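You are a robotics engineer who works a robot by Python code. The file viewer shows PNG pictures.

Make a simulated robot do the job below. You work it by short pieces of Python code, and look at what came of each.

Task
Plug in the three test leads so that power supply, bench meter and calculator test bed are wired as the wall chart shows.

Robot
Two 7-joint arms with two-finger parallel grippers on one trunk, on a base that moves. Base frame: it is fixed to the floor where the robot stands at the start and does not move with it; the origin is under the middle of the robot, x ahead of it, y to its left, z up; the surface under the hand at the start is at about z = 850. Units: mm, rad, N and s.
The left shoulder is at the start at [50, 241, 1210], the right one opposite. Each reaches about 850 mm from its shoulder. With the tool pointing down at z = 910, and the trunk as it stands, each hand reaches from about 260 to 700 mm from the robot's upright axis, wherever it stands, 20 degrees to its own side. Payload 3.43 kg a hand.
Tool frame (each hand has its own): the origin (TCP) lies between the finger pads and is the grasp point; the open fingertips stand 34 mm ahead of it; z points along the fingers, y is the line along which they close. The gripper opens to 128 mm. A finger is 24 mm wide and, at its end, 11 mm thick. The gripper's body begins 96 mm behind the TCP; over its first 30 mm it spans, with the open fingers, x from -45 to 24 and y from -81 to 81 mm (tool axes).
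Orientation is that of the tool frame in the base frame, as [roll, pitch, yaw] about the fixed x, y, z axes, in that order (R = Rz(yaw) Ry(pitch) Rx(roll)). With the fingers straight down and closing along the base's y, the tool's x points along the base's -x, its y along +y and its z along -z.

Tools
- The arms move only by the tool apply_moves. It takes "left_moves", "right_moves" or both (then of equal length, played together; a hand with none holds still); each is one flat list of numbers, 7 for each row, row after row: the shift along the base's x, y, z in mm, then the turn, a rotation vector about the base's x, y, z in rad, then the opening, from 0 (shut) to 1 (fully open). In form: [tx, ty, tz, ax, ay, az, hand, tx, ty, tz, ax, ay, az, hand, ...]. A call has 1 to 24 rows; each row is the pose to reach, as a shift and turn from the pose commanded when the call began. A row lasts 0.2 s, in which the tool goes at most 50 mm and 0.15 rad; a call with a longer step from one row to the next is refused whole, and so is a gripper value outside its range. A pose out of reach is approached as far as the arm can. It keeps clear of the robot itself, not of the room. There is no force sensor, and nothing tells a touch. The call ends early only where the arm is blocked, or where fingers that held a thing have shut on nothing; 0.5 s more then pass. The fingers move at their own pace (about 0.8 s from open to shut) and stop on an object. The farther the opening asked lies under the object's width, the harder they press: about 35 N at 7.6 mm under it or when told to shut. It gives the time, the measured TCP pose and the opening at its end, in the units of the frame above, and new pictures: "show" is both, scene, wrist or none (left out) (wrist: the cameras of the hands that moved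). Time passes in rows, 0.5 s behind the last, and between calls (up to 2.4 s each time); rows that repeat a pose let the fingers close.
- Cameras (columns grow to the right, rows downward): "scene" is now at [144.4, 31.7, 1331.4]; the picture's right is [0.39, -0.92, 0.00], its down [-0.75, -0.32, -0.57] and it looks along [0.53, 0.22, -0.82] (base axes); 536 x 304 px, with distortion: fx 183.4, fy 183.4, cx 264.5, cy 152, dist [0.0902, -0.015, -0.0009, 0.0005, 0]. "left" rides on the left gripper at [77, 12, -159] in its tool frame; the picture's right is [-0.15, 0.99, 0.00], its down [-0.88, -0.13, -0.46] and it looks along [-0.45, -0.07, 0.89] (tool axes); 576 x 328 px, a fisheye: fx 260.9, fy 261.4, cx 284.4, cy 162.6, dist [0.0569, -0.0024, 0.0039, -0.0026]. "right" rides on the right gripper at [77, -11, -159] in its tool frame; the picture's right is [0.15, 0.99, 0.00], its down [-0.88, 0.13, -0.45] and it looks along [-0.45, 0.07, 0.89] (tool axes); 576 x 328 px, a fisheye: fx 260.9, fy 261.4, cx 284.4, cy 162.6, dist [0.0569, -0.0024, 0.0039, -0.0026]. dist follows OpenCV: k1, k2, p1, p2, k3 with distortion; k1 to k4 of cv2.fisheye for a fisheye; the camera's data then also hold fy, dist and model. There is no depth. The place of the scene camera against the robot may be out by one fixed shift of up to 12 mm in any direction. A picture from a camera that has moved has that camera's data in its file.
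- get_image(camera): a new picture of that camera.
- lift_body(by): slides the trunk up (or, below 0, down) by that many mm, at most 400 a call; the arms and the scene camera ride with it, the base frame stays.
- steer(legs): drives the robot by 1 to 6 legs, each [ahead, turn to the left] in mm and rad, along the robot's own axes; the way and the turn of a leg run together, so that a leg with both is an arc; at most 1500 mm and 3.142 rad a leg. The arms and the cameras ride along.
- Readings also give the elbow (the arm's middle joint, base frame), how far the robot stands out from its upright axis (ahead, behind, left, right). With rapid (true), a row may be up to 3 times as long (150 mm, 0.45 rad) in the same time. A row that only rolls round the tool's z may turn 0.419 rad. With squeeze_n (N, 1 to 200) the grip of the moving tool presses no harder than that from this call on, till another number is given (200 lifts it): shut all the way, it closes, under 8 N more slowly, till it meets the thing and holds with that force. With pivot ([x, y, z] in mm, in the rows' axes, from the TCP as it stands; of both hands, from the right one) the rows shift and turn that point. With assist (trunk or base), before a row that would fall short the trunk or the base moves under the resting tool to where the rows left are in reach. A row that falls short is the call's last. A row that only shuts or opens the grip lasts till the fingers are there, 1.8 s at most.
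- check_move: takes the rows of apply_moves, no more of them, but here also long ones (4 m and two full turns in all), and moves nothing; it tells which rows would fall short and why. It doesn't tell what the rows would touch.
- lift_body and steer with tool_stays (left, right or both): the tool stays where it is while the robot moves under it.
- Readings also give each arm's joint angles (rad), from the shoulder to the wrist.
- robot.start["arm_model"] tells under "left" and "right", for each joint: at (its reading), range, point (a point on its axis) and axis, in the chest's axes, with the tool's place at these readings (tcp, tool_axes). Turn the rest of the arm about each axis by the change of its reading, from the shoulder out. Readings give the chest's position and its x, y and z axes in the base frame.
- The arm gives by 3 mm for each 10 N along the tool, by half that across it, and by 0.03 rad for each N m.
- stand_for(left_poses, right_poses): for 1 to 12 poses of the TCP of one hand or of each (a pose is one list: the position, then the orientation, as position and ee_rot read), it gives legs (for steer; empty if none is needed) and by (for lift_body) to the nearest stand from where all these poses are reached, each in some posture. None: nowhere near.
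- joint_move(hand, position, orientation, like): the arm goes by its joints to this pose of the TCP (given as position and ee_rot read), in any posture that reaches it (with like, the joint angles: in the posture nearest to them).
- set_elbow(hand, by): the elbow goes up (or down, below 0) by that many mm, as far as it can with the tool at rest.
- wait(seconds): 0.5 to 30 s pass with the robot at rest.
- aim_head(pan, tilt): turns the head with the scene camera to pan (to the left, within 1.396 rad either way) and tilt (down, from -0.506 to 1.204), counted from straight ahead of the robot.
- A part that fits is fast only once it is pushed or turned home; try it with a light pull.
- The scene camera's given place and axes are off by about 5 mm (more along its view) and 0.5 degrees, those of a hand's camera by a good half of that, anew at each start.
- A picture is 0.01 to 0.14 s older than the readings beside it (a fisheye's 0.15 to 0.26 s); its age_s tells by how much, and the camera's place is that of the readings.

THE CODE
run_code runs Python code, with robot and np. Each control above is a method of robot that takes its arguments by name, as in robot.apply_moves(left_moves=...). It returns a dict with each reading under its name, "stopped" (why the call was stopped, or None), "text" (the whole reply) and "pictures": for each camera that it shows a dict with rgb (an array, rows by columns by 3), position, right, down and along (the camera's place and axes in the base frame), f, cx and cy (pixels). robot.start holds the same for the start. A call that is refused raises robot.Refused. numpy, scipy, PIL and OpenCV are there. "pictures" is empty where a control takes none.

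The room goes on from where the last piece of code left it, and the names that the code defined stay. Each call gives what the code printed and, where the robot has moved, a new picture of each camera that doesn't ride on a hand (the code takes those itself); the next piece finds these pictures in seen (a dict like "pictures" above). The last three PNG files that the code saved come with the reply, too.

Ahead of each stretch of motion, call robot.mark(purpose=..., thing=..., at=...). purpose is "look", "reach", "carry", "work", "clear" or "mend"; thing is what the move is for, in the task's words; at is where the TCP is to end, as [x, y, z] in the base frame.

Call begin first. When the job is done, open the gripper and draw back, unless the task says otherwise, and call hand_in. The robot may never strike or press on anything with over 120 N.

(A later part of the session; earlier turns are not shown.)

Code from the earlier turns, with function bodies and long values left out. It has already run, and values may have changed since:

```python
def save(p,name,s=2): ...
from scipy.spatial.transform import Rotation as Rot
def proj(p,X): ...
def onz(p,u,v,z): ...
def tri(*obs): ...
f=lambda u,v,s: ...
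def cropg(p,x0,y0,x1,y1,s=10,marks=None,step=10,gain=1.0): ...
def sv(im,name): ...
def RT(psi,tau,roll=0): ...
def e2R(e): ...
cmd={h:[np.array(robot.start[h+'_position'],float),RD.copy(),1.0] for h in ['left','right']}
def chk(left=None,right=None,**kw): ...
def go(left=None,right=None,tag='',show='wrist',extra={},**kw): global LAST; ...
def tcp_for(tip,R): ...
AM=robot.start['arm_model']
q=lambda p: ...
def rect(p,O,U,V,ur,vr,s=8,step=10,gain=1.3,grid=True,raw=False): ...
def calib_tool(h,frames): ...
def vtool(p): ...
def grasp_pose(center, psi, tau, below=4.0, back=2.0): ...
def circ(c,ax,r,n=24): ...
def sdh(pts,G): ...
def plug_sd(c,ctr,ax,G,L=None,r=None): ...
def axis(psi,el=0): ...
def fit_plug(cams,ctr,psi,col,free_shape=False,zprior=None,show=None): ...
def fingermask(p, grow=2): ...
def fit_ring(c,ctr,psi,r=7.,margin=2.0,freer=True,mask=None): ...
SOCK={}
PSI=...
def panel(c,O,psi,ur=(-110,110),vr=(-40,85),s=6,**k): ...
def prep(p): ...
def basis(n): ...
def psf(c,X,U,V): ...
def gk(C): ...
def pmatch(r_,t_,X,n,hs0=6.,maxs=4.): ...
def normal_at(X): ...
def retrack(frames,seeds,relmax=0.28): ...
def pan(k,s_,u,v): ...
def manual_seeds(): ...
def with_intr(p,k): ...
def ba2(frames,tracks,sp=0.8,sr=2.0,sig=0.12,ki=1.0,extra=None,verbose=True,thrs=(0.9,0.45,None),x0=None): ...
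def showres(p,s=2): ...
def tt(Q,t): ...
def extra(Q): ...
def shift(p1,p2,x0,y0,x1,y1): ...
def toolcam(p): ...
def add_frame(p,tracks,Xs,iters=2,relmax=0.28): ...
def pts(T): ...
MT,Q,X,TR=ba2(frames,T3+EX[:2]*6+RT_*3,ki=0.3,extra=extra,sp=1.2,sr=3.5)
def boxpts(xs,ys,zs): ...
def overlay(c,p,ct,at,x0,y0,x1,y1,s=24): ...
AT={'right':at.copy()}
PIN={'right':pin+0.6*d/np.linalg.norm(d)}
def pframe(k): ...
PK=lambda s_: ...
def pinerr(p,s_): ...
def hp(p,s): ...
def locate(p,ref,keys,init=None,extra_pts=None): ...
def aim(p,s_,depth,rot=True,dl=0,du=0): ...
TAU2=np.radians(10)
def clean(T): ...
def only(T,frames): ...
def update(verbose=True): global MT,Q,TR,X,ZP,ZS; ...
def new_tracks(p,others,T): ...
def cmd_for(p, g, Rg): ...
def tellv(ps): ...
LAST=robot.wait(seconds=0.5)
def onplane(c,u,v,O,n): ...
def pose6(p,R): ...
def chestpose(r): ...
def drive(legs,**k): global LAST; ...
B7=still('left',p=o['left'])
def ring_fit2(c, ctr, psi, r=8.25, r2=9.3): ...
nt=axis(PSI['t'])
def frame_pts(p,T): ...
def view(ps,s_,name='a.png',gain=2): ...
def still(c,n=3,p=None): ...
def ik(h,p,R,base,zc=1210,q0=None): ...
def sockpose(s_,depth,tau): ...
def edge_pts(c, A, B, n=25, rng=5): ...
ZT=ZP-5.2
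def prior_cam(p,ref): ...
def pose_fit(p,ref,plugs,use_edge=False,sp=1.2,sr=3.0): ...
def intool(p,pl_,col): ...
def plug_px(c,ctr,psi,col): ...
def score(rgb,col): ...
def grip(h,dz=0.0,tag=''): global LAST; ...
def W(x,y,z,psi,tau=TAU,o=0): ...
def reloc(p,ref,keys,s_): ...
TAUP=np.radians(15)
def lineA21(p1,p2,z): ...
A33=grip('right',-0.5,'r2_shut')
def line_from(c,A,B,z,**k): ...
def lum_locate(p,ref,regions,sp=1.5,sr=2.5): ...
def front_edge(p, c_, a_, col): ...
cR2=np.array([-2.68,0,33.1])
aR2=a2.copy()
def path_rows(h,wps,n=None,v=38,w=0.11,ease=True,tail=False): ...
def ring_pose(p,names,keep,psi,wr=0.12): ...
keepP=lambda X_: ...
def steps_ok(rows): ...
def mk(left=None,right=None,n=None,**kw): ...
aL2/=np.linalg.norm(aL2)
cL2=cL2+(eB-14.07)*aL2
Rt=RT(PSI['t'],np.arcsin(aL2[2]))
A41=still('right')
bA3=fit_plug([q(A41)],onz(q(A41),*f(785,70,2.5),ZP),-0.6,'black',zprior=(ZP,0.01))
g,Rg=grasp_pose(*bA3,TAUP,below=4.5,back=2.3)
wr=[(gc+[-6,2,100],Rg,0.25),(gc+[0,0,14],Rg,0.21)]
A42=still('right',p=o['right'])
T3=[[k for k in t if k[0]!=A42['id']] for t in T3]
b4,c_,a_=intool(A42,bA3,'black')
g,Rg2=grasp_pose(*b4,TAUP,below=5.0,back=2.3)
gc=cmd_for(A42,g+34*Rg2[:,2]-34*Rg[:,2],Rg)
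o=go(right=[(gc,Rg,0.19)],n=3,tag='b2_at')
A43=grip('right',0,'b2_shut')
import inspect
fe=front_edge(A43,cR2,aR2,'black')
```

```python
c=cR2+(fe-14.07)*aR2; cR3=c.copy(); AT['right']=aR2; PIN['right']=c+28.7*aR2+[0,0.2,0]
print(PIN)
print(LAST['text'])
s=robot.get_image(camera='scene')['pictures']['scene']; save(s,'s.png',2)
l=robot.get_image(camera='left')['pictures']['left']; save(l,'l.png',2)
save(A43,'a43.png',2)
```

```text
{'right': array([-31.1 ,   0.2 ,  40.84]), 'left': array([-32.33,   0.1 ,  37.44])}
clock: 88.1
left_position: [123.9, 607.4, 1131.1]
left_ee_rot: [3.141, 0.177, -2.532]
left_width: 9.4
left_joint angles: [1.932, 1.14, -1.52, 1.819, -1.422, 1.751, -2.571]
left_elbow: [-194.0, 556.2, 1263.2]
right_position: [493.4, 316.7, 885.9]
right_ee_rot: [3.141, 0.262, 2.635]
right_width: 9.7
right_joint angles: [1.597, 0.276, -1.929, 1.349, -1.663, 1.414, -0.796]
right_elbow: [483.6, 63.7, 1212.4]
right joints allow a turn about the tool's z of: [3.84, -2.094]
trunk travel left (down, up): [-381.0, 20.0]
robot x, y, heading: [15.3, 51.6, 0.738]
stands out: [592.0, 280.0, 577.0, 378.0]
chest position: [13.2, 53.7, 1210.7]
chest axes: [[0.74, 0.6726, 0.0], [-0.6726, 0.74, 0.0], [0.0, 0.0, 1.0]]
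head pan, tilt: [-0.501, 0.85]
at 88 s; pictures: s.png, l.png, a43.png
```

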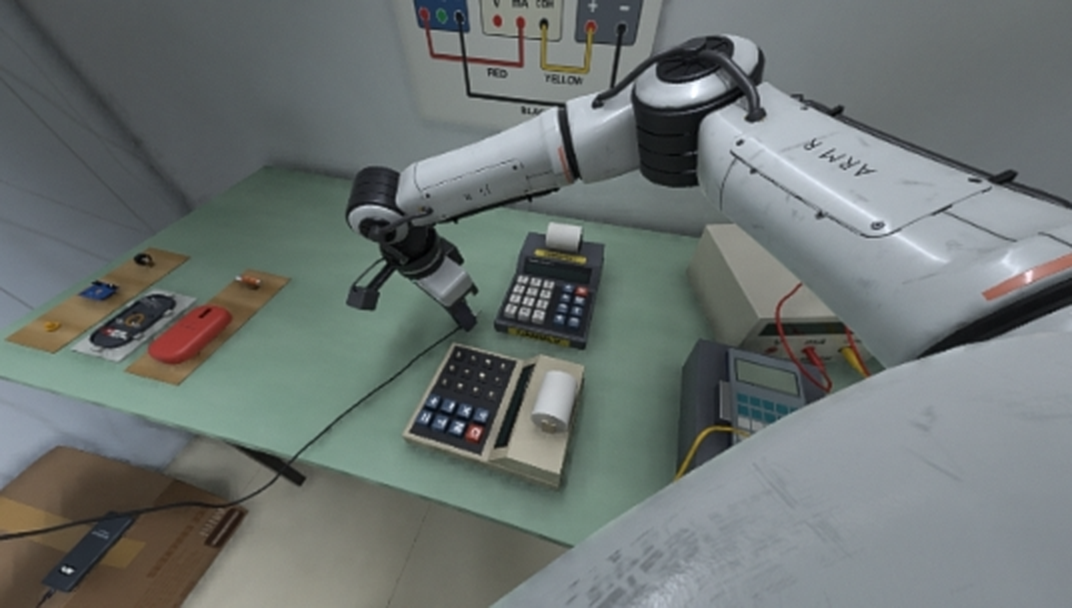

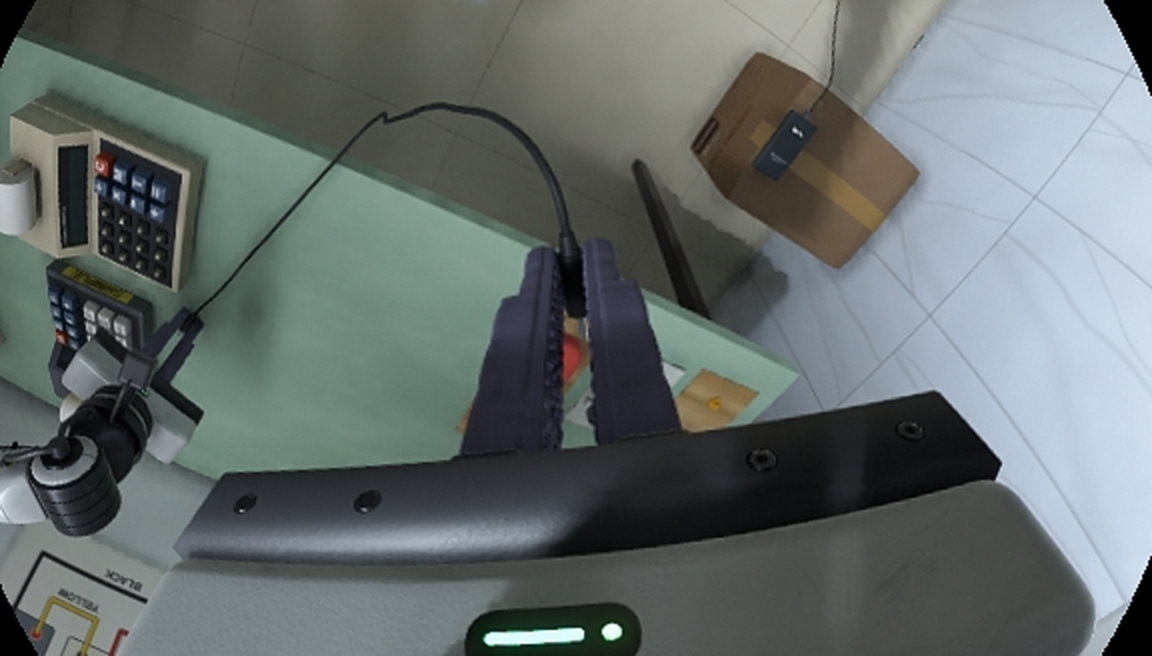

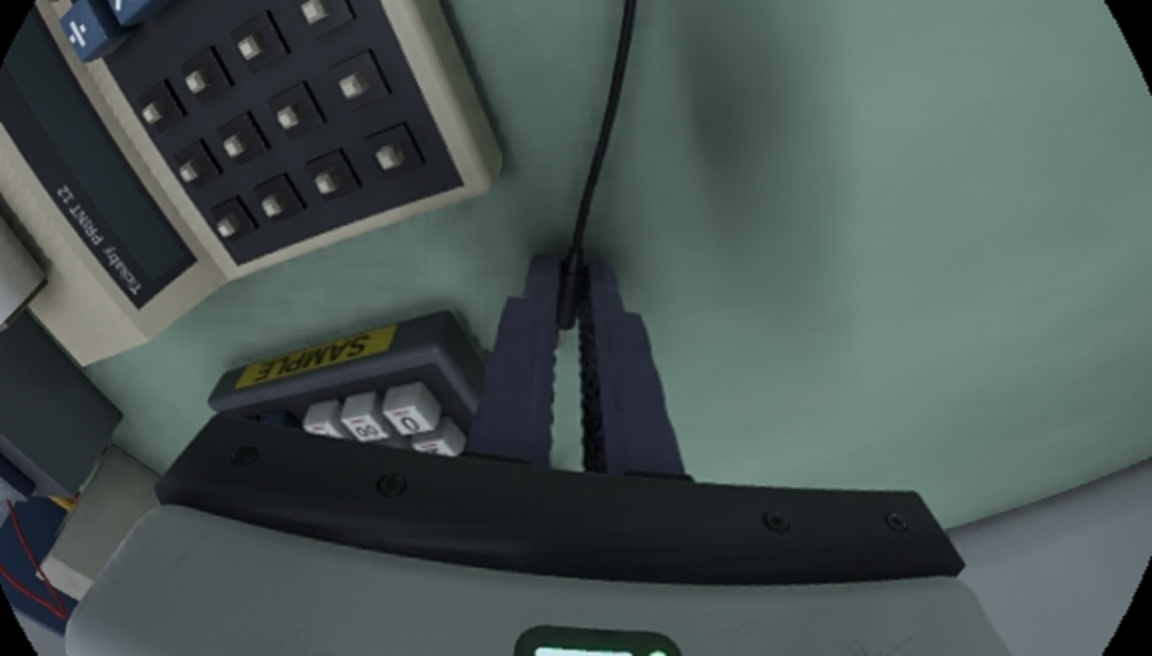

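```python
for d in [170,190,210,225]:
    b=(13.2-d*.74,53.7-d*.6726,0)
    print(d,b)
    for hd in [0,-0.1,-0.2]:
        bb=(b[0],b[1],hd)
        print(' hd',hd,'t-',*ik('left',*sockpose('t-',-10,TAU2),bb))
        print('      p-',*ik('right',*sockpose('p-',21,TAUP),bb))
        w=W(240,-470,1000,0.0445,TAUP); print('      wait',*ik('right',w[0],w[1],bb))
print(AM['left']['range'],AM['right']['range'])
def RW(x,y,z,psi,tau,o=0):
    c0,h0=chestpose(LAST); Rz=Rot.from_euler('z',h0).as_matrix(); p=Rz@[x,y,0]+[c0[0],c0[1],0]
    return W(p[0],p[1],z,psi+h0,tau,o)
t0=cmd['right'][0]+34*cmd['right'][1][:,2]; print(t0)
Rw=[W(t0[0]-8,t0[1]+4,t0[2]+70,-0.5,TAUP),RW(480,-135,1060,-0.8,TAUP),RW(420,-175,1190,-0.1,TAUP)]
Lw=[RW(420,325,1190,-0.086,TAU2)]
chk(left=Lw,right=Rw)
```

```text
170 (-112.6, -60.641999999999996, 0)
 hd 0 t- dist 399 err 0.0 margin 0.46 [ 1.59  0.06 -1.78  1.85 -1.78  1.39 -1.41]
      p- dist 542 err 0.0 margin 0.10 [ 1.58  0.82 -1.81  1.09 -1.52  1.1  -2.91]
      wait dist 294 err 0.0 margin 0.24 [ 1.63  1.73 -1.43  2.27 -1.57  1.5  -2.64]
 hd -0.1 t- dist 379 err 0.0 margin 0.57 [ 1.59  0.17 -1.78  1.94 -1.8   1.41 -1.33]
      p- dist 564 err 0.0 margin 0.02 [ 1.57  0.62 -1.83  0.92 -1.46  1.11 -2.98]
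      wait dist 311 err 0.0 margin 0.31 [ 1.63  1.54 -1.44  2.21 -1.59  1.49 -2.62]
 hd -0.2 t- dist 358 err 0.0 margin 0.49 [ 1.59  0.28 -1.79  2.02 -1.81  1.43 -1.25]
      p- dist 588 err 0.0 margin -0.10 [ 1.55  0.39 -1.84  0.69 -1.38  1.12 -3.1 ]
      wait dist 331 err 0.0 margin 0.38 [ 1.63  1.37 -1.46  2.13 -1.6   1.48 -2.62]
190 (-127.39999999999999, -74.094, 0)
 hd 0 t- dist 400 err 0.0 margin 0.51 [ 1.59  0.11 -1.78  1.85 -1.78  1.38 -1.46]
      p- dist 553 err 0.0 margin 0.09 [ 1.57  0.75 -1.82  1.01 -1.5   1.11 -2.92]
      wait dist 298 err 0.0 margin 0.26 [ 1.63  1.66 -1.43  2.25 -1.59  1.5  -2.58]
 hd -0.1 t- dist 379 err 0.0 margin 0.58 [ 1.59  0.22 -1.78  1.94 -1.8   1.4  -1.38]
      p- dist 575 err 0.0 margin -0.00 [ 1.56  0.54 -1.83  0.82 -1.43  1.11 -3.01]
      wait dist 317 err 0.0 margin 0.33 [ 1.63  1.47 -1.45  2.18 -1.6   1.5  -2.57]
 hd -0.2 t- dist 357 err 0.0 margin 0.49 [ 1.59  0.33 -1.79  2.02 -1.82  1.42 -1.3 ]
      p- dist 599 err 0.0 margin -0.15 [ 1.54  0.29 -1.85  0.54 -1.34  1.13 -3.15]
      wait dist 337 err 0.0 margin 0.41 [ 1.63  1.3  -1.46  2.1  -1.61  1.49 -2.58]
210 (-142.20000000000002, -87.54599999999998, 0)
 hd 0 t- dist 401 err 0.0 margin 0.56 [ 1.59  0.16 -1.78  1.84 -1.78  1.38 -1.51]
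      p- dist 564 err 0.0 margin 0.07 [ 1.57  0.68 -1.83  0.93 -1.47  1.11 -2.93]
      wait dist 304 err 0.0 margin 0.28 [ 1.63  1.58 -1.44  2.23 -1.6   1.51 -2.53]
 hd -0.1 t- dist 380 err 0.0 margin 0.58 [ 1.59  0.27 -1.78  1.93 -1.8   1.39 -1.43]
      p- dist 586 err 0.0 margin -0.04 [ 1.55  0.45 -1.84  0.71 -1.39  1.12 -3.04]
      wait dist 323 err 0.0 margin 0.35 [ 1.63  1.4  -1.45  2.16 -1.62  1.5  -2.53]
 hd -0.2 t- dist 358 err 0.0 margin 0.49 [ 1.59  0.39 -1.79  2.02 -1.82  1.41 -1.36]
      p- dist 610 err 0.0 margin -0.41 [ 1.46  0.   -1.7  -0.01 -1.38  1.21 -3.41]
      wait dist 345 err 0.0 margin 0.44 [ 1.63  1.23 -1.46  2.07 -1.62  1.49 -2.54]
225 (-153.3, -97.635, 0)
 hd 0 t- dist 403 err 0.0 margin 0.59 [ 1.59  0.19 -1.78  1.83 -1.78  1.37 -1.55]
      p- dist 572 err 0.0 margin 0.05 [ 1.56  0.62 -1.83  0.85 -1.45  1.11 -2.95]
      wait dist 309 err 0.0 margin 0.30 [ 1.63  1.53 -1.44  2.21 -1.61  1.51 -2.5 ]
 hd -0.1 t- dist 381 err 0.0 margin 0.59 [ 1.59  0.31 -1.78  1.93 -1.8   1.39 -1.47]
      p- dist 595 err 0.0 margin -0.08 [ 1.54  0.38 -1.85  0.59 -1.36  1.13 -3.08]
      wait dist 329 err 0.0 margin 0.38 [ 1.63  1.35 -1.46  2.14 -1.62  1.5  -2.5 ]
 hd -0.2 t- dist 359 err 0.0 margin 0.49 [ 1.59  0.43 -1.79  2.02 -1.82  1.4  -1.4 ]
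      p- dist 619 err 6.0 margin -0.32 [ 1.48  0.05 -1.8   0.13 -1.31  1.18 -3.32]
      wait dist 351 err 0.0 margin 0.46 [ 1.63  1.18 -1.47  2.05 -1.63  1.49 -2.51]
[[-1.15192, 2.96706], [-0.40143, 2.56563], [-2.56563, 2.56563], [0.03491, 2.51327], [-2.86234, 2.86234], [-2.00713, 2.00713], [-3.00197, 3.00197]] [[-1.15192, 2.96706], [-0.40143, 2.56563], [-2.56563, 2.56563], [0.03491, 2.51327], [-2.86234, 2.86234], [-2.00713, 2.00713], [-3.00197, 3.00197]]
[497.41 311.43 854.38]
14 rows: every row is in reach
at 88 s; pictures: scene
```

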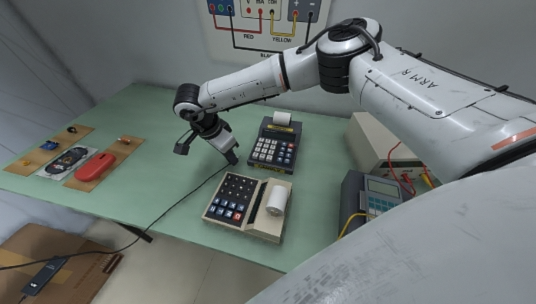

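```python
robot.mark(purpose='carry',thing='black test lead',at=[float(x) for x in Rw[-1][0]])
P=go(left=Lw,right=Rw,tag='black up',tail=True)
A44,B44=P['right'],P['left']
save(A44,'a.png',2); save(B44,'b.png',2)
print(front_edge(A44,cR2,aR2,'black'))
```

```text
left cmd [ 100.71  573.11 1223.48] read-cmd [-0.41 -1.51 -1.38] rot err mrad [ 0.08 -4.3   1.42] w 9.4 q [2.173, 1.089, -1.506, 1.789, -1.255, 1.941, -2.456] elbow [-192.6, 552.4, 1303.3]
right cmd [ 434.64  201.45 1222.84] read-cmd [ 3.56 -0.05 -2.94] rot err mrad [-7.01  2.04 -8.3 ] w 9.7 q [2.161, 0.726, -1.477, 1.871, -1.244, 1.822, -1.845] elbow [492.8, -95.0, 1347.1]
stopped None base [15.3, 51.6, 0.738] chest [13.2, 53.7, 1210.2]
14.925
at 92 s; pictures: scene, a.png, b.png
```

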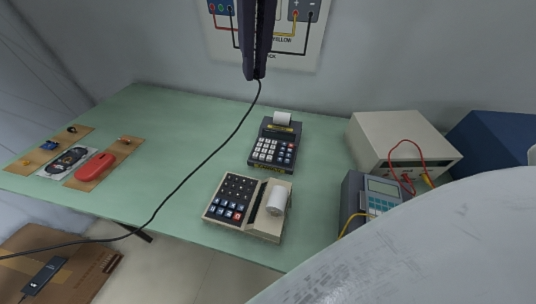

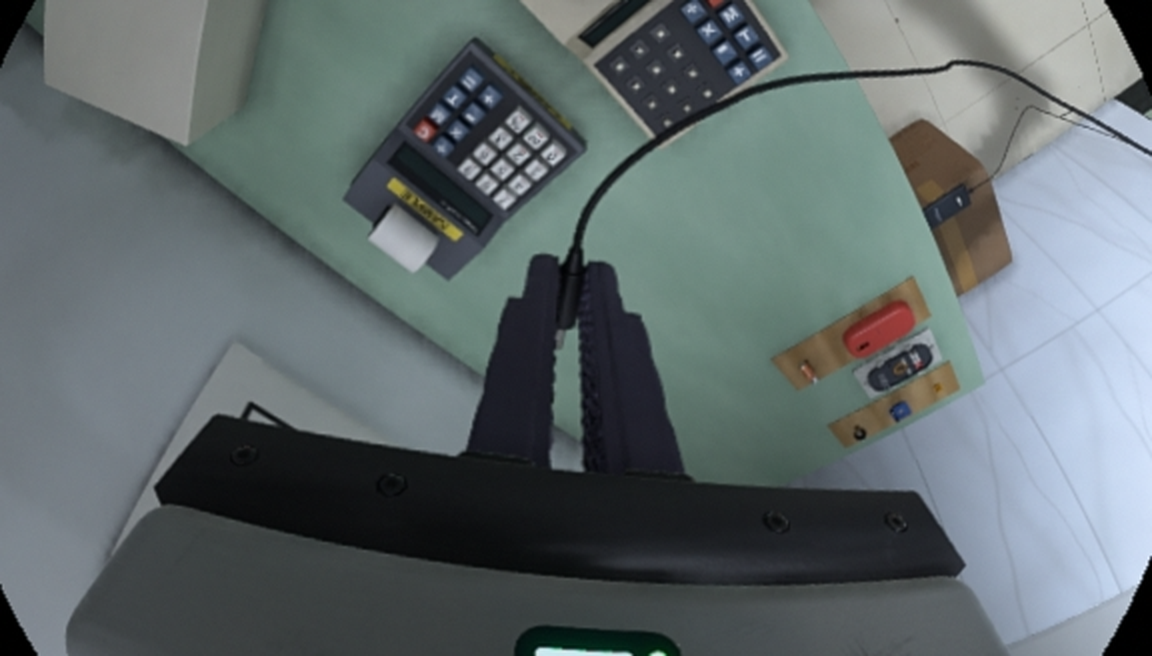

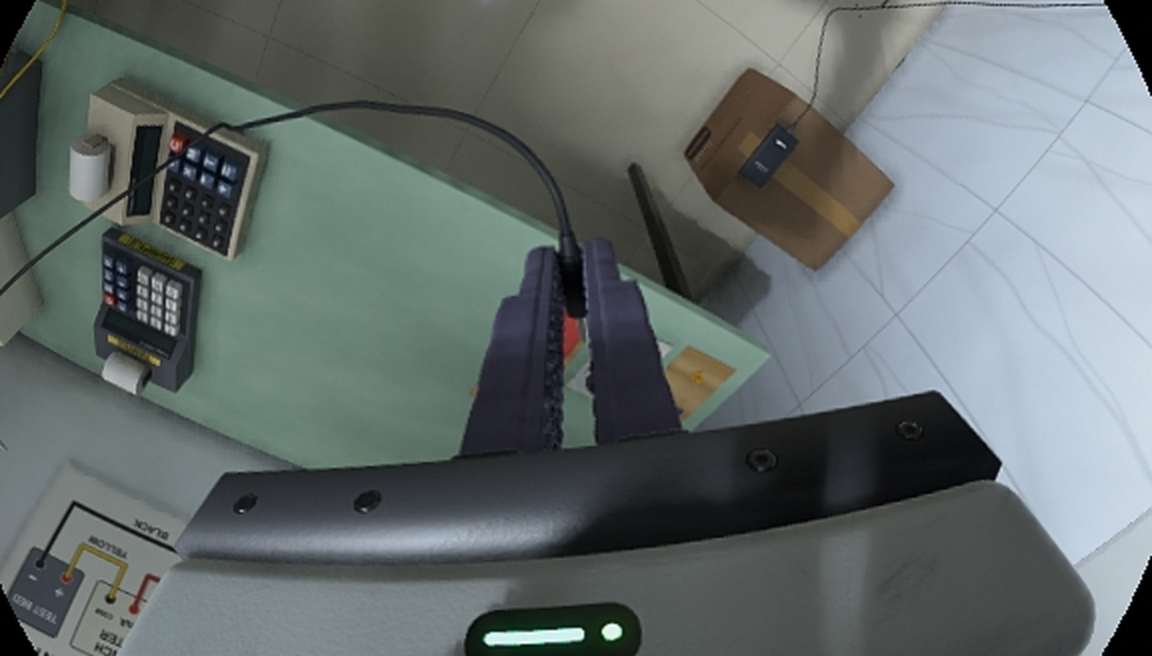

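```python
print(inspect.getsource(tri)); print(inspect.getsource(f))
print(tri([(A44,f(955,64,2)),(B44,f(222,127,2))]))
```

```text
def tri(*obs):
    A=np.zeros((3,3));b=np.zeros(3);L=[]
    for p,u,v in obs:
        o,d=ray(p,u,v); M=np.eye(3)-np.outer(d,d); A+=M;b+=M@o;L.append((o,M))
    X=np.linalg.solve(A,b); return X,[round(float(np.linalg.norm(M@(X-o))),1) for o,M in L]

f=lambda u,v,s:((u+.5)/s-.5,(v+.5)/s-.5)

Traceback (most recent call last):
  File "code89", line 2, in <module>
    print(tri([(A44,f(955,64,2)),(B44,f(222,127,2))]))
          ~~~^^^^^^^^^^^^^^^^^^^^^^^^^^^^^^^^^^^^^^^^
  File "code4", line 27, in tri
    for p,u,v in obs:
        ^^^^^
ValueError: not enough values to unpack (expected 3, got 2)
at 92 s; pictures: none, as the robot has not moved
```

```python
print(tri((A44,*f(955,64,2)),(B44,*f(222,127,2))), tri((A44,*f(955,64,2)),(seen['scene'],135,232)))
```

```text
(array([ 205.39,  340.59, 1010.55]), [5.3, 5.3]) (array([ 208.32,  349.28, 1012.84]), [5.5, 5.5])
at 92 s; pictures: none, as the robot has not moved
```

```python
robot.mark(purpose='carry',thing='black test lead',at=[300,-215,1223])
S20=drive([[-195,0],[0,-0.67]])['scene']; save(S20,'s.png',2)
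B45=still('left'); A45=still('right'); save(A45,'a.png',2); save(B45,'b.png',2)
```

```text
left cmd [ 256.82  275.89 1223.48] read-cmd [-1.92 -0.39 -1.48] rot err mrad [1.57 0.52 3.82] w 9.4 q [2.171, 1.086, -1.504, 1.787, -1.255, 1.944, -2.452] elbow [12.5, 438.6, 1297.3]
right cmd [ 290.33 -222.62 1222.84] read-cmd [ 3.97 -0.38 -3.44] rot err mrad [-1.57 -1.16 -2.87] w 9.7 q [2.159, 0.73, -1.473, 1.876, -1.248, 1.819, -1.848] elbow [148.5, -491.9, 1347.1]
stopped None base [-133.6, -78.2, 0.069] chest [-132.5, -78.9, 1207.7]
at 96 s; pictures: scene, s.png, a.png, b.png
```

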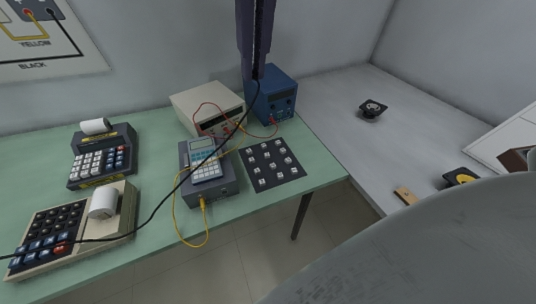

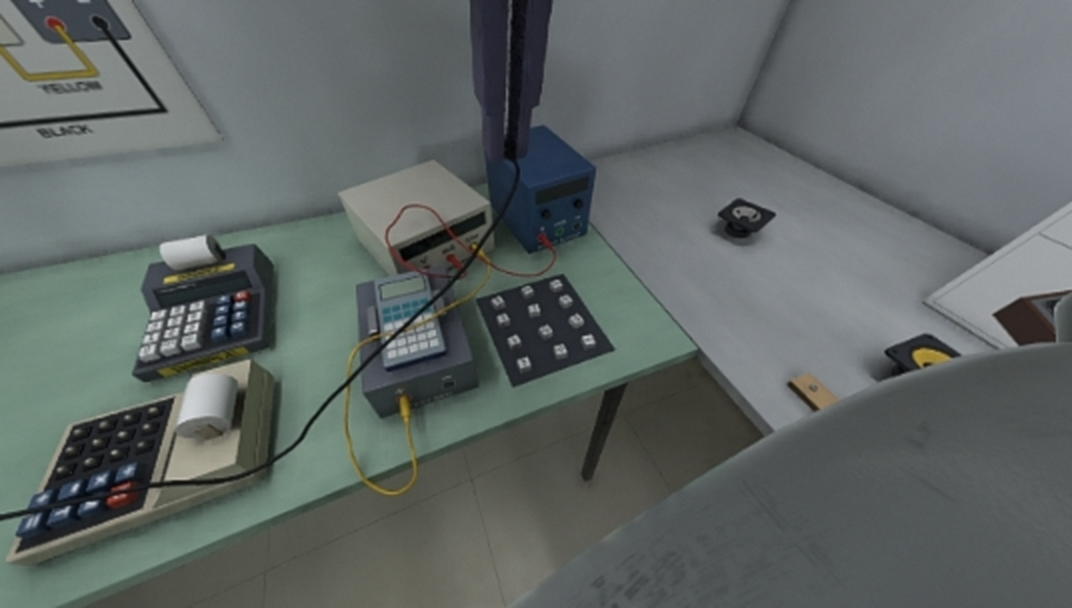

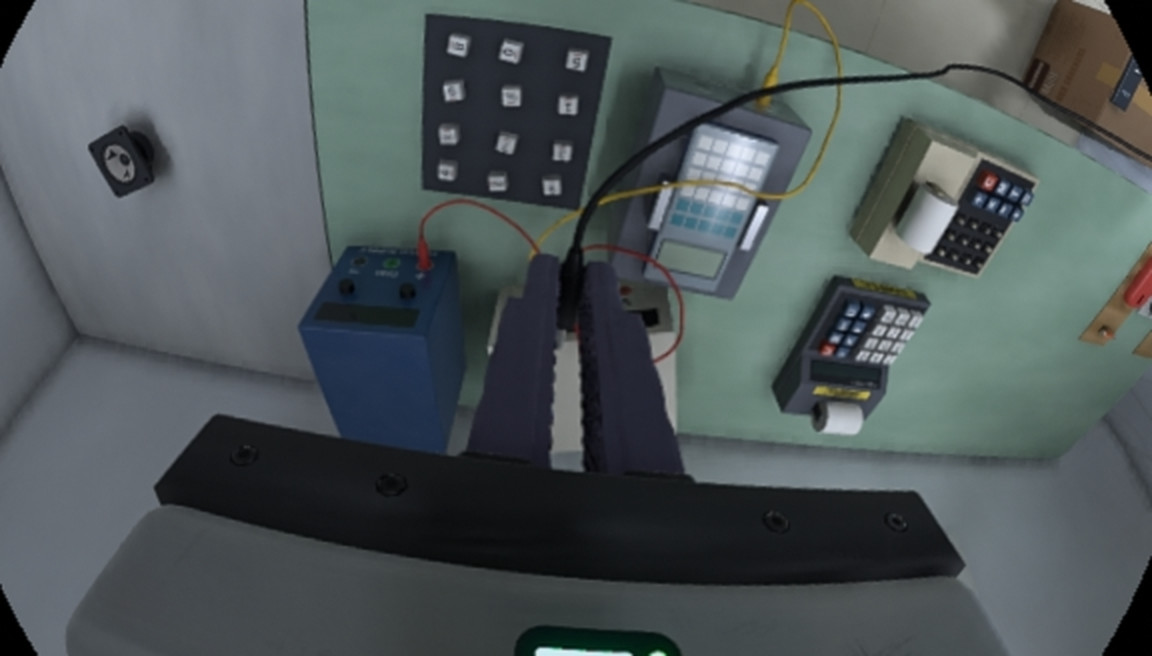

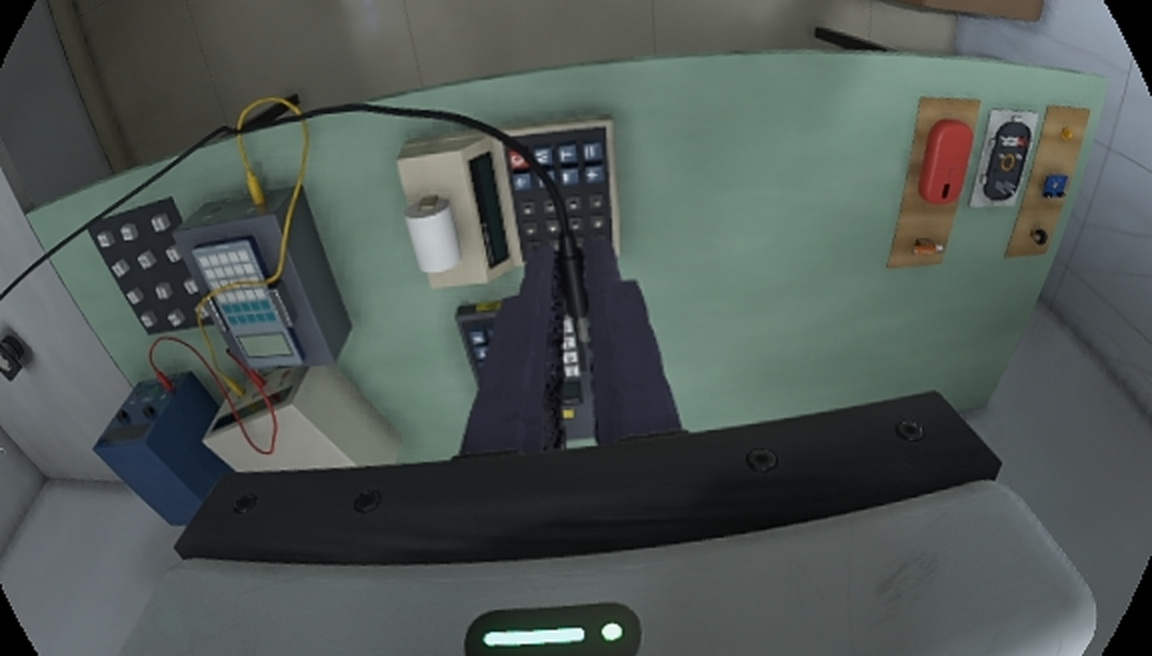

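```python
print({k:np.round(v,1) for k,v in SOCK.items()})
print(Rt, RT(PSI['t'],TAU2), Rt@AT['left'], nt)
```

```text
{'mA': array([ 546.3, -195.8,  884.8]), 'COM': array([ 559.3, -244. ,  884.8]), 'V': array([ 533.2, -147.2,  884.8]), 'p+': array([ 528.8, -375.5,  884.7]), 'pG': array([ 530.5, -415.3,  884.8]), 'p-': array([ 532.3, -455.1,  884.7]), 't+': array([297.1, -58.8, 885.7]), 't-': array([ 291.8, -118.2,  885.4]), 't0': array([294.4, -88.5, 885.5])}
[[-0.98  0.09  0.17]
 [ 0.08  1.   -0.01]
 [-0.17  0.   -0.98]] [[-0.98  0.09  0.17]
 [ 0.08  1.   -0.01]
 [-0.17 -0.   -0.98]] [ 1.   -0.09 -0.  ] [ 1.   -0.09  0.  ]
at 96 s; pictures: none, as the robot has not moved
```

```python
for p in (A45,B45):
    add_frame(p,T3,pts(T3),iters=3); pv,Rv=vtool(p); print(p['cam'],pv-cmd[p['cam']][0],1e3*Rot.from_matrix(Rv@cmd[p['cam']][1].T).as_rotvec())
def pinpose(h,s_,depth,R,dl=0,du=0): return SOCK[s_]+pframe(PK(s_))@[depth,dl,du]-R@PIN[h]
Rp=RT(PSI['p'],TAUP)
Lw=[W(245,60,1170,-0.07,TAU2),W(236,-100,1080,-0.086,TAU2),(pinpose('left','t-',-26,Rt,0,60),Rt,0),(pinpose('left','t-',-22,Rt,0,6),Rt,0)]
Rw=[W(265,-410,1170,0.0445,TAUP),W(255,-490,1100,0.0445,TAUP),W(255,-495,960,0.0445,TAUP)]
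Wp,rows=mk(Lw,Rw,tail=True)
for a,b in zip(rows['left'],rows['right']):
    pa=cmd['left'][0]+a[:3]; pb=cmd['right'][0]+b[:3]; print(pa.round(),pb.round(),np.linalg.norm(pa-pb).round())
chk(left=Lw,right=Rw,tail=True)
```

```text
still matches 295
right [ 5.26 -0.18 -1.22] [-2.82 -1.23 -2.11]
still matches 167
left [-1.12 -0.92  0.81] [ 1.81 -3.84  2.11]
[ 255.  256. 1223.] [ 287. -238. 1223.] 495.0
[ 251.  216. 1222.] [ 281. -269. 1222.] 486.0
[ 248.  178. 1219.] [ 275. -298. 1220.] 477.0
[ 245.  140. 1215.] [ 270. -326. 1217.] 467.0
[ 242.  103. 1210.] [ 265. -353. 1214.] 457.0
[ 240.   67. 1205.] [ 261. -379. 1209.] 447.0
[ 237.   29. 1196.] [ 257. -403. 1204.] 433.0
[ 235.  -12. 1182.] [ 254. -429. 1196.] 417.0
[ 233.  -52. 1162.] [ 250. -456. 1179.] 405.0
[ 231.  -83. 1139.] [ 247. -479. 1158.] 396.0
[ 230.  -99. 1114.] [ 246. -490. 1134.] 392.0
[ 229. -105. 1082.] [ 246. -492. 1111.] 388.0
[ 228. -110. 1043.] [ 246. -494. 1085.] 387.0
[ 228. -112. 1001.] [ 246. -495. 1057.] 387.0
[ 228. -113.  962.] [ 246. -495. 1027.] 388.0
[ 230. -113.  935.] [ 246. -495. 1004.] 389.0
[ 232. -113.  924.] [ 246. -495.  994.] 389.0
[ 232. -113.  923.] [ 246. -495.  993.] 389.0
[ 232. -113.  923.] [ 246. -495.  993.] 389.0
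19 rows: every row is in reach
at 96 s; pictures: scene
```

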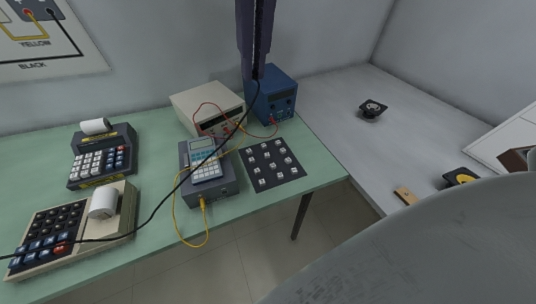

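```python
robot.mark(purpose='carry',thing='black test lead to test bed minus',at=[float(x) for x in Lw[-1][0]])
P=go(left=Lw,right=Rw,tag='to t-',tail=True)
B46=still('left',p=P['left']); A46=still('right',p=P['right'])
save(A46,'a2.png',2); save(B46,'b.png',2)
add_frame(B46,T3,pts(T3),iters=3); pinerr(B46,'t-'); view([B46],'t-')
```

```text
left cmd [ 231.66 -113.13  922.68] read-cmd [-2.16  0.93 -0.58] rot err mrad [ 0.47 -1.33  3.76] w 9.4 q [1.778, 0.0, -1.923, 1.838, -1.641, 1.199, -1.449] elbow [203.8, 171.7, 1263.5]
right cmd [ 246.21 -495.39  992.84] read-cmd [ 3.29 -0.61 -1.54] rot err mrad [-4.51  1.6  -3.09] w 9.7 q [1.857, 1.775, -1.785, 2.201, -1.696, 1.426, -2.677] elbow [-83.8, -626.2, 1192.2]
stopped None base [-133.6, -78.2, 0.069] chest [-133.3, -78.3, 1209.0]
to t- matches 27
to t- pin (in, left, up) [-24.2    1.13   7.82] axis yaw/pitch mrad [4.62 6.09]
at 100 s; pictures: scene, a2.png, b.png, a.png
```

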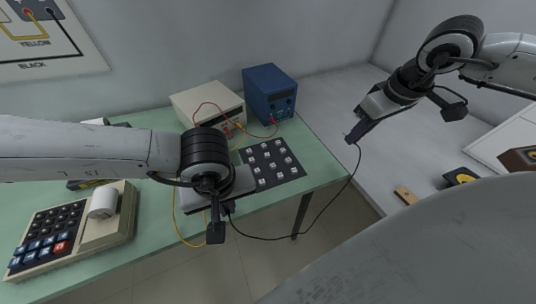

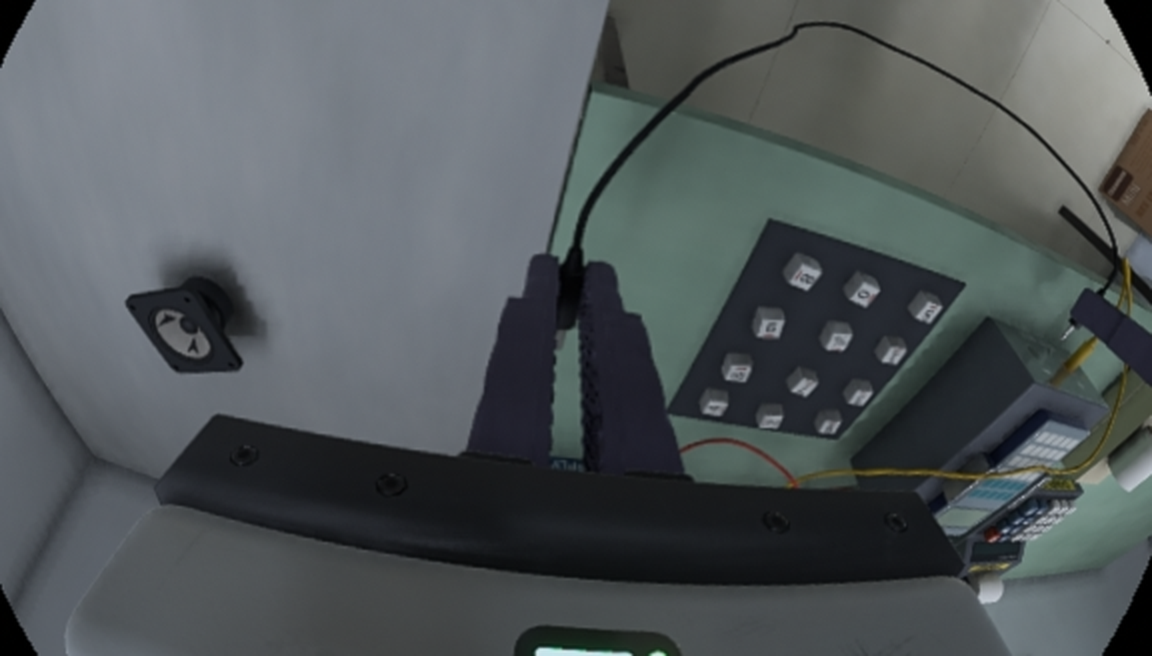

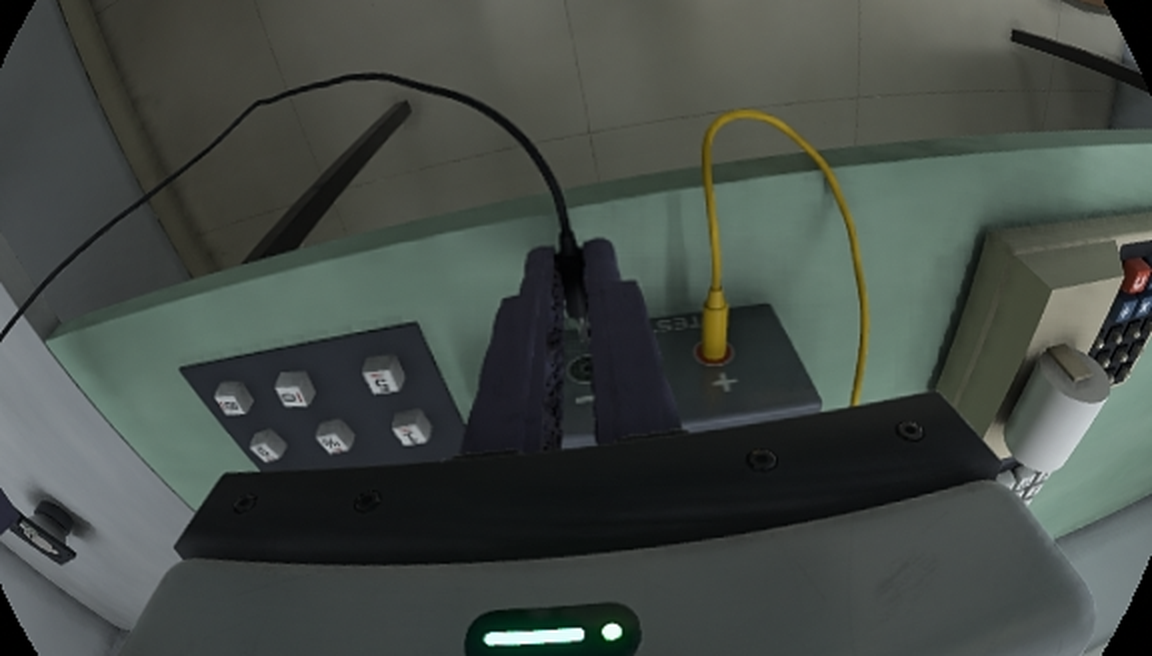

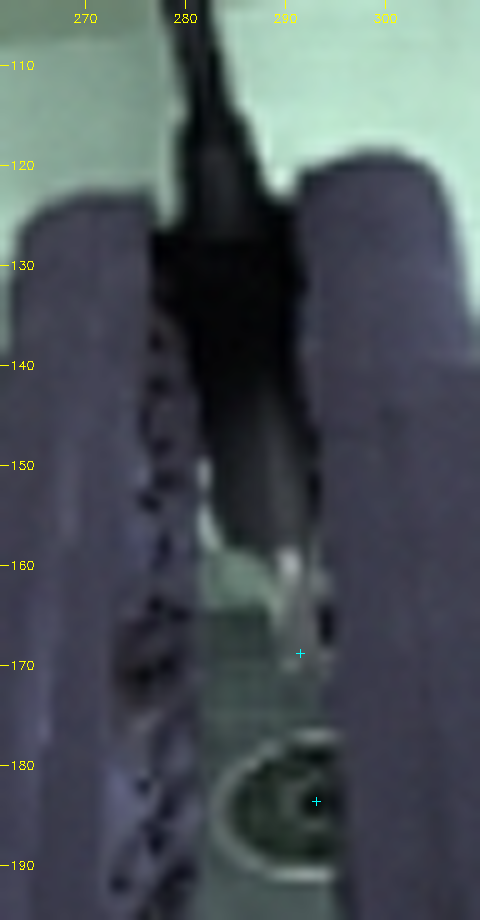

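```python
add_frame(A46,T3,pts(T3),iters=3)
pv,Rv=vtool(B46)
tip=pv+Rv@PIN['left']; cen=pv+Rv@cL2
mk_=np.r_[proj(q(A46),tip),proj(q(A46),tip-15*Rv@AT['left']),proj(q(A46),tip-50*Rv@AT['left']),proj(q(A46),SOCK['t-'])]
print(mk_)
sv(cropg(A46,505,125,570,190,12,gain=1.6,marks=mk_),'c.png')
reloc(B46,B7,['t'],'t-')
print(front_edge(B46,cL2,aL2,'black'),front_edge(B44,cL2,aL2,'black'))
```

```text
to t- matches 45
[[529.77 169.32]
 [536.11 162.25]
 [550.96 144.93]
 [516.71 176.55]]
to t- matches 27
to t- pin (in, left, up) [-24.2    1.13   7.83] axis yaw/pitch mrad [4.62 6.04]
locate to t- [-0.27  0.02 -0.26 -0.13 -1.08 -0.02] n 1197 rel 1.22
to t- pin (in, left, up) [-24.28   1.12   7.72] axis yaw/pitch mrad [4.6  7.13]
14.025 14.125
at 100 s; pictures: c.png
```

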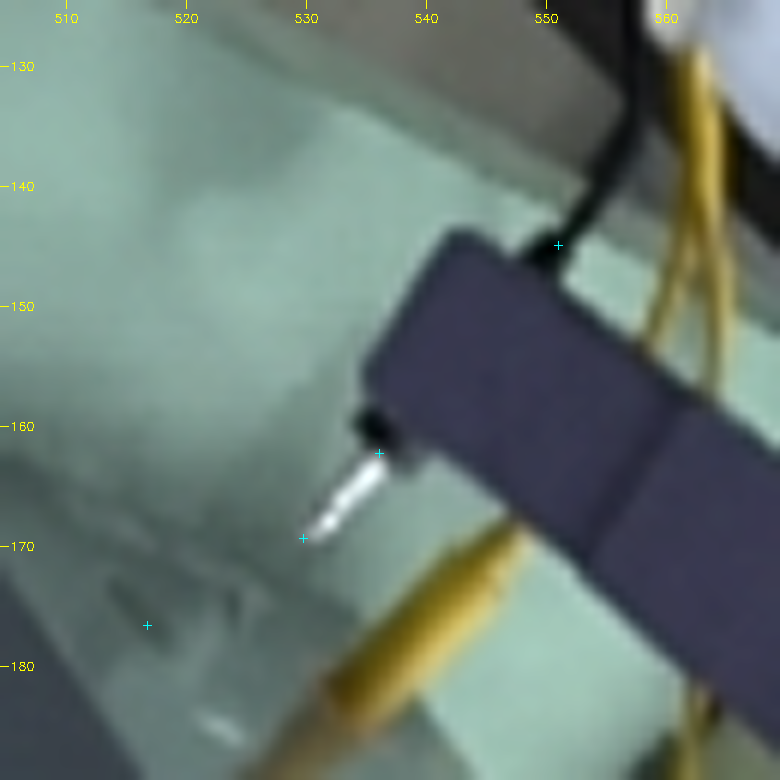

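```python
tp,Rn=aim(B46,'t-',-6)
robot.mark(purpose='carry',thing='black test lead to test bed minus',at=[float(x) for x in tp])
B47=still('left',p=go(left=[(tp,Rn,0)],tail=True,n=5,tag='t- -6')['left'])
add_frame(B47,T3,pts(T3),iters=3); pinerr(B47,'t-'); view([B47],'t-')
locate(B47,B46,['t']); pinerr(B47,'t-')
A47=still('right'); Q[A47['id']]=q(A46)
def side(pr,pl,name='c.png'):
    pv,Rv=vtool(pl); tip=pv+Rv@PIN['left']
    mk_=np.r_[proj(q(pr),tip),proj(q(pr),tip-15*Rv@AT['left']),proj(q(pr),tip-50*Rv@AT['left']),proj(q(pr),SOCK['t-'])]
    sv(cropg(pr,500,140,555,190,16,gain=1.6,marks=mk_),name)
side(A47,B47)
```

```text
to t- pin (in, left, up) [-24.28   1.12   7.72] axis yaw/pitch mrad [4.6  7.13]
left cmd [ 250.01 -115.67  915.23] read-cmd [-0.71 -0.13 -1.73] rot err mrad [4.67 1.18 3.02] w 9.4 q [1.751, -0.009, -1.934, 1.752, -1.628, 1.192, -1.532] elbow [203.7, 166.5, 1257.6]
stopped None base [-133.6, -78.2, 0.069] chest [-133.3, -78.4, 1209.0]
t- -6 matches 25
t- -6 pin (in, left, up) [-5.99 -1.09  0.22] axis yaw/pitch mrad [-5.11 10.34]
locate t- -6 [ -1.38   2.2    0.09 -12.47 -10.9    1.61] n 3183 rel 0.29
t- -6 pin (in, left, up) [-5.31 -1.38 -0.06] axis yaw/pitch mrad [-2.94  6.94]
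at 101 s; pictures: scene, a.png, c.png
```

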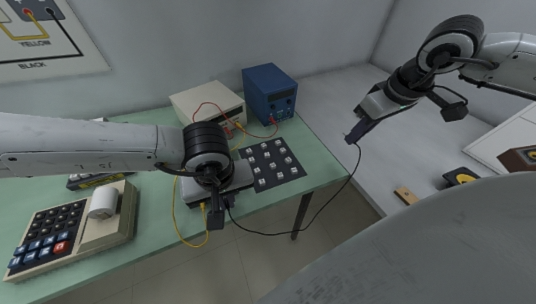

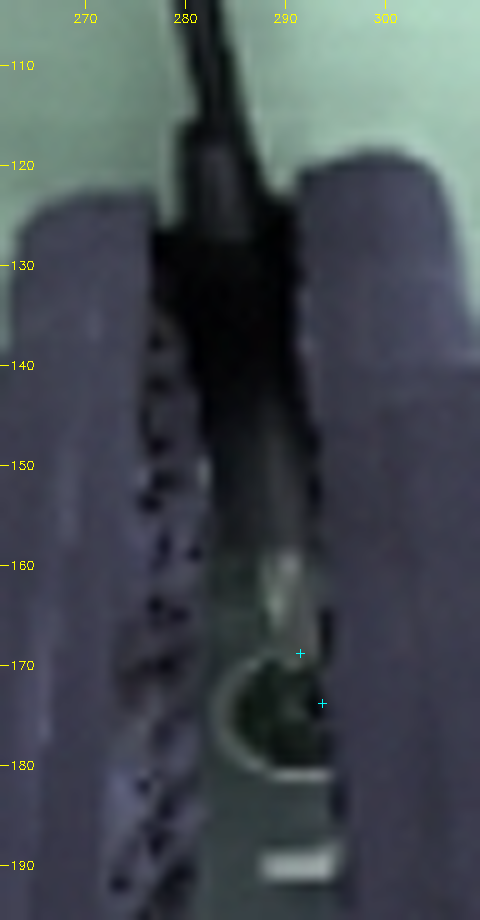

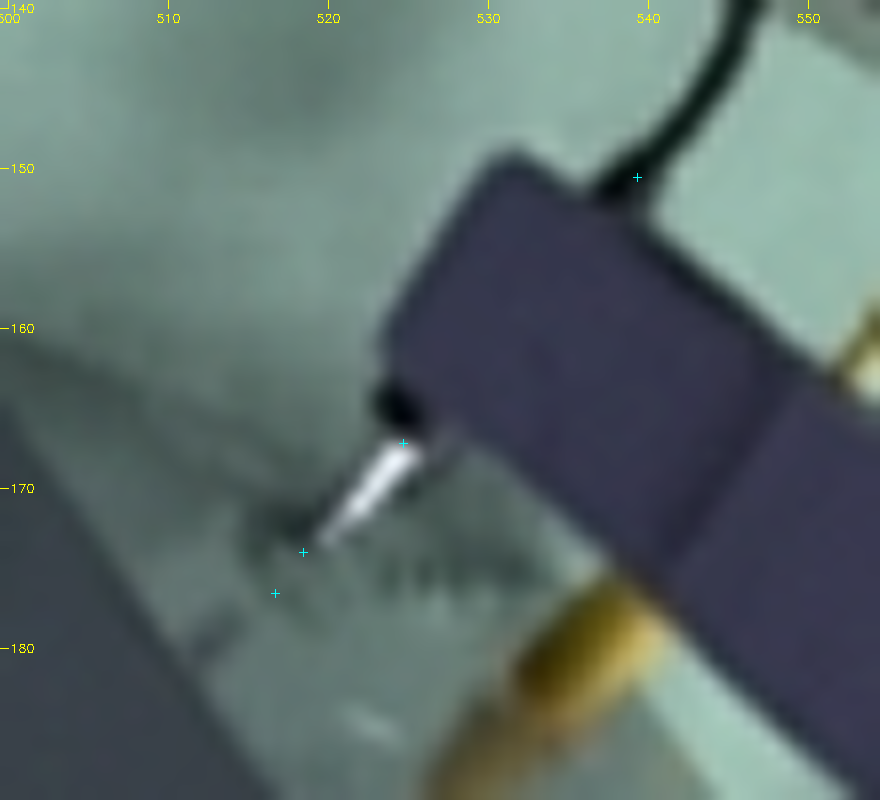

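```python
reloc(B47,B46,['t'],'t-')
t1,Rn=aim(B47,'t-',-2.8); t2,Rn=aim(B47,'t-',3.8)
robot.mark(purpose='work',thing='black plug into test bed minus',at=[float(x) for x in t2+17.3*nt])
B48=still('left',p=go(left=[(t1,Rn,0),(t2,Rn,0)],n=5,tag='t- in')['left'])
reloc(B48,B47,['t'],'t-'); view([B47,B48],'t-')
A48=still('right'); Q[A48['id']]=q(A46); side(A48,B48)
```

```text
t- -6 matches 25
t- -6 pin (in, left, up) [-5.99 -1.09  0.23] axis yaw/pitch mrad [-5.06 10.06]
locate t- -6 [ 0.84  0.07 -0.43 -2.4   2.39 -0.19] n 3187 rel 0.31
t- -6 pin (in, left, up) [-5.54 -1.42 -0.49] axis yaw/pitch mrad [-5.23  7.9 ]
t- -6 pin (in, left, up) [-5.54 -1.42 -0.49] axis yaw/pitch mrad [-5.23  7.9 ]
t- -6 pin (in, left, up) [-5.54 -1.42 -0.49] axis yaw/pitch mrad [-5.23  7.9 ]
left cmd [ 259.67 -115.28  916.02] read-cmd [-2.77 -1.32 -0.92] rot err mrad [-3.78 -3.01  4.45] w 9.4 q [1.744, -0.002, -1.929, 1.724, -1.618, 1.187, -1.562] elbow [207.1, 165.8, 1255.5]
stopped None base [-133.6, -78.2, 0.069] chest [-133.5, -78.5, 1209.0]
t- in matches 26
t- in pin (in, left, up) [1.89 0.26 0.52] axis yaw/pitch mrad [ 2.61 -2.71]
locate t- in [-0.95 -1.56 -0.63  2.96 -4.03  2.75] n 4162 rel 0.20
t- in pin (in, left, up) [ 1.76 -0.42  0.38] axis yaw/pitch mrad [5.37 1.06]
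at 103 s; pictures: scene, a.png, c.png
```

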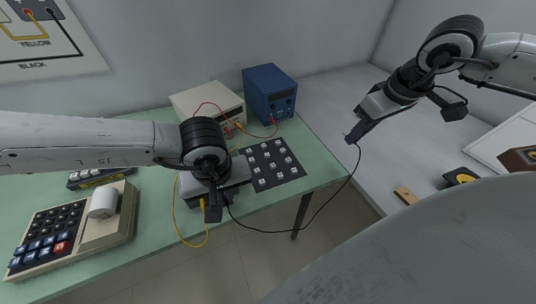

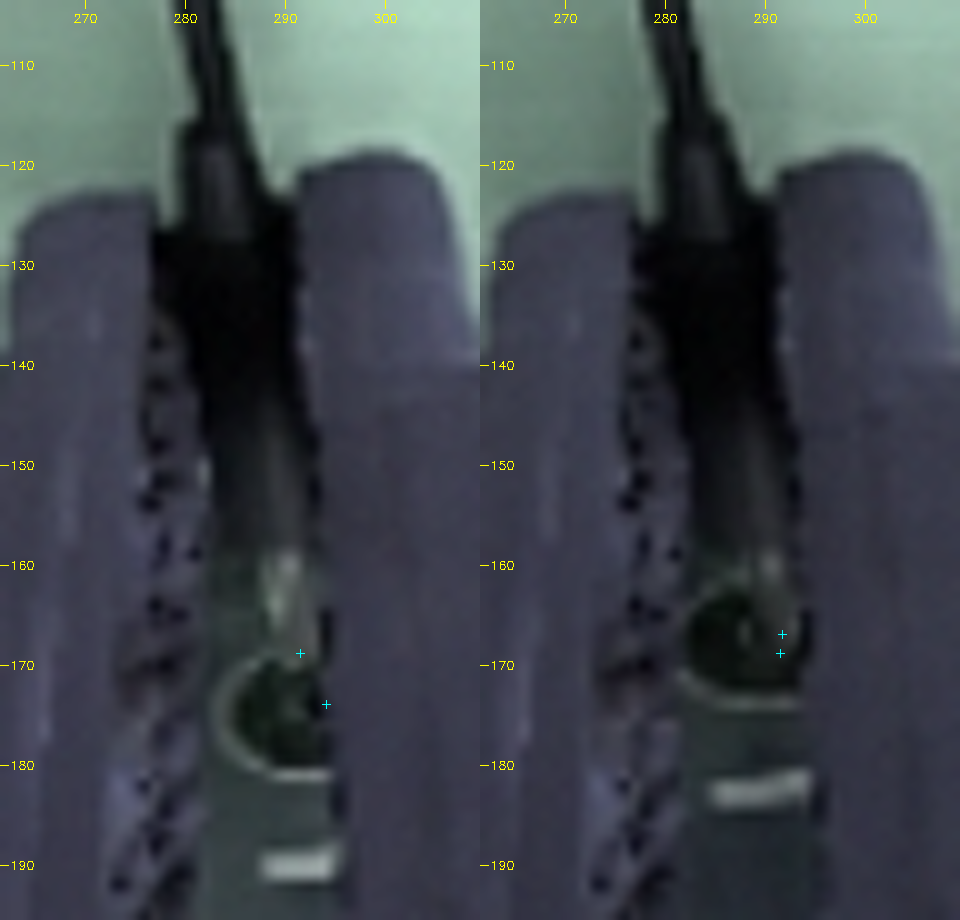

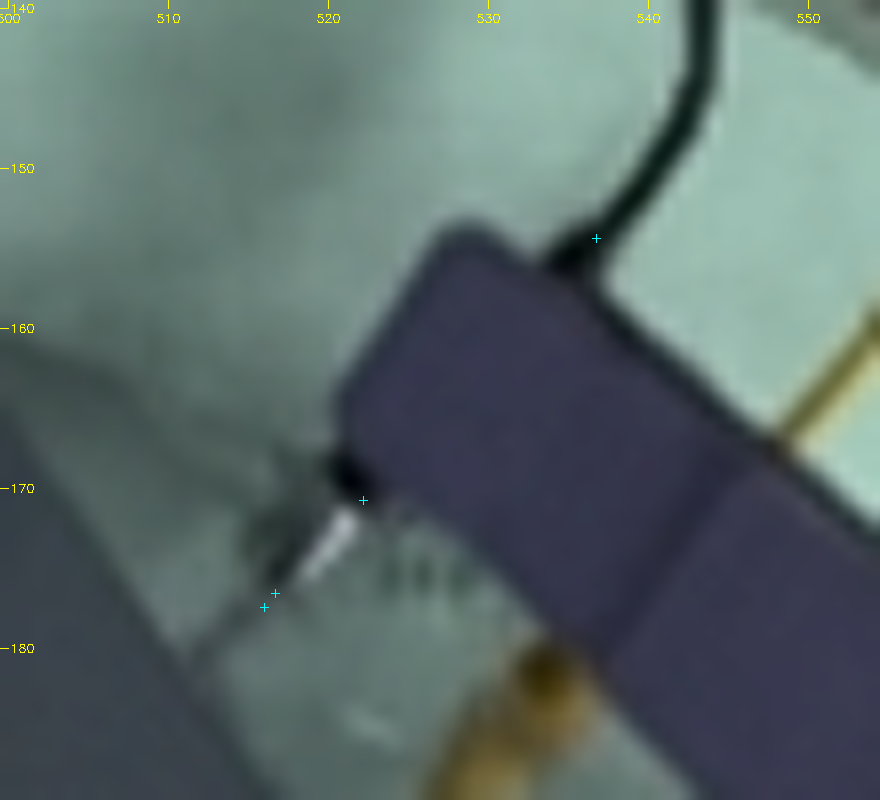

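```python
p0=cmd['left'][0]+17.5*nt
B49=still('left',p=go(left=[(p0,Rn,0)],n=6,tail=True,tag='t- press')['left'])
reloc(B49,B48,['t'],'t-'); view([B48,B49],'t-')
A49=still('right'); Q[A49['id']]=q(A46); side(A49,B49); save(B49,'b.png',2)
```

```text
left cmd [ 277.11 -116.78  916.02] read-cmd [-7.91  0.38 -0.52] rot err mrad [ 5.66 12.24 -2.27] w 9.4 q [1.731, -0.009, -1.922, 1.66, -1.588, 1.199, -1.632] elbow [209.0, 166.2, 1250.4]
stopped None base [-133.6, -78.1, 0.069] chest [-133.7, -78.7, 1209.2]
t- press matches 32
t- press pin (in, left, up) [14.43  0.4   0.52] axis yaw/pitch mrad [  0.45 -16.97]
locate t- press [-1.02 -1.12 -1.34  1.1  -6.35  1.28] n 4169 rel 0.21
t- press pin (in, left, up) [14.61 -0.34  0.02] axis yaw/pitch mrad [  1.76 -10.73]
at 104 s; pictures: scene, a.png, c.png, b.png
```

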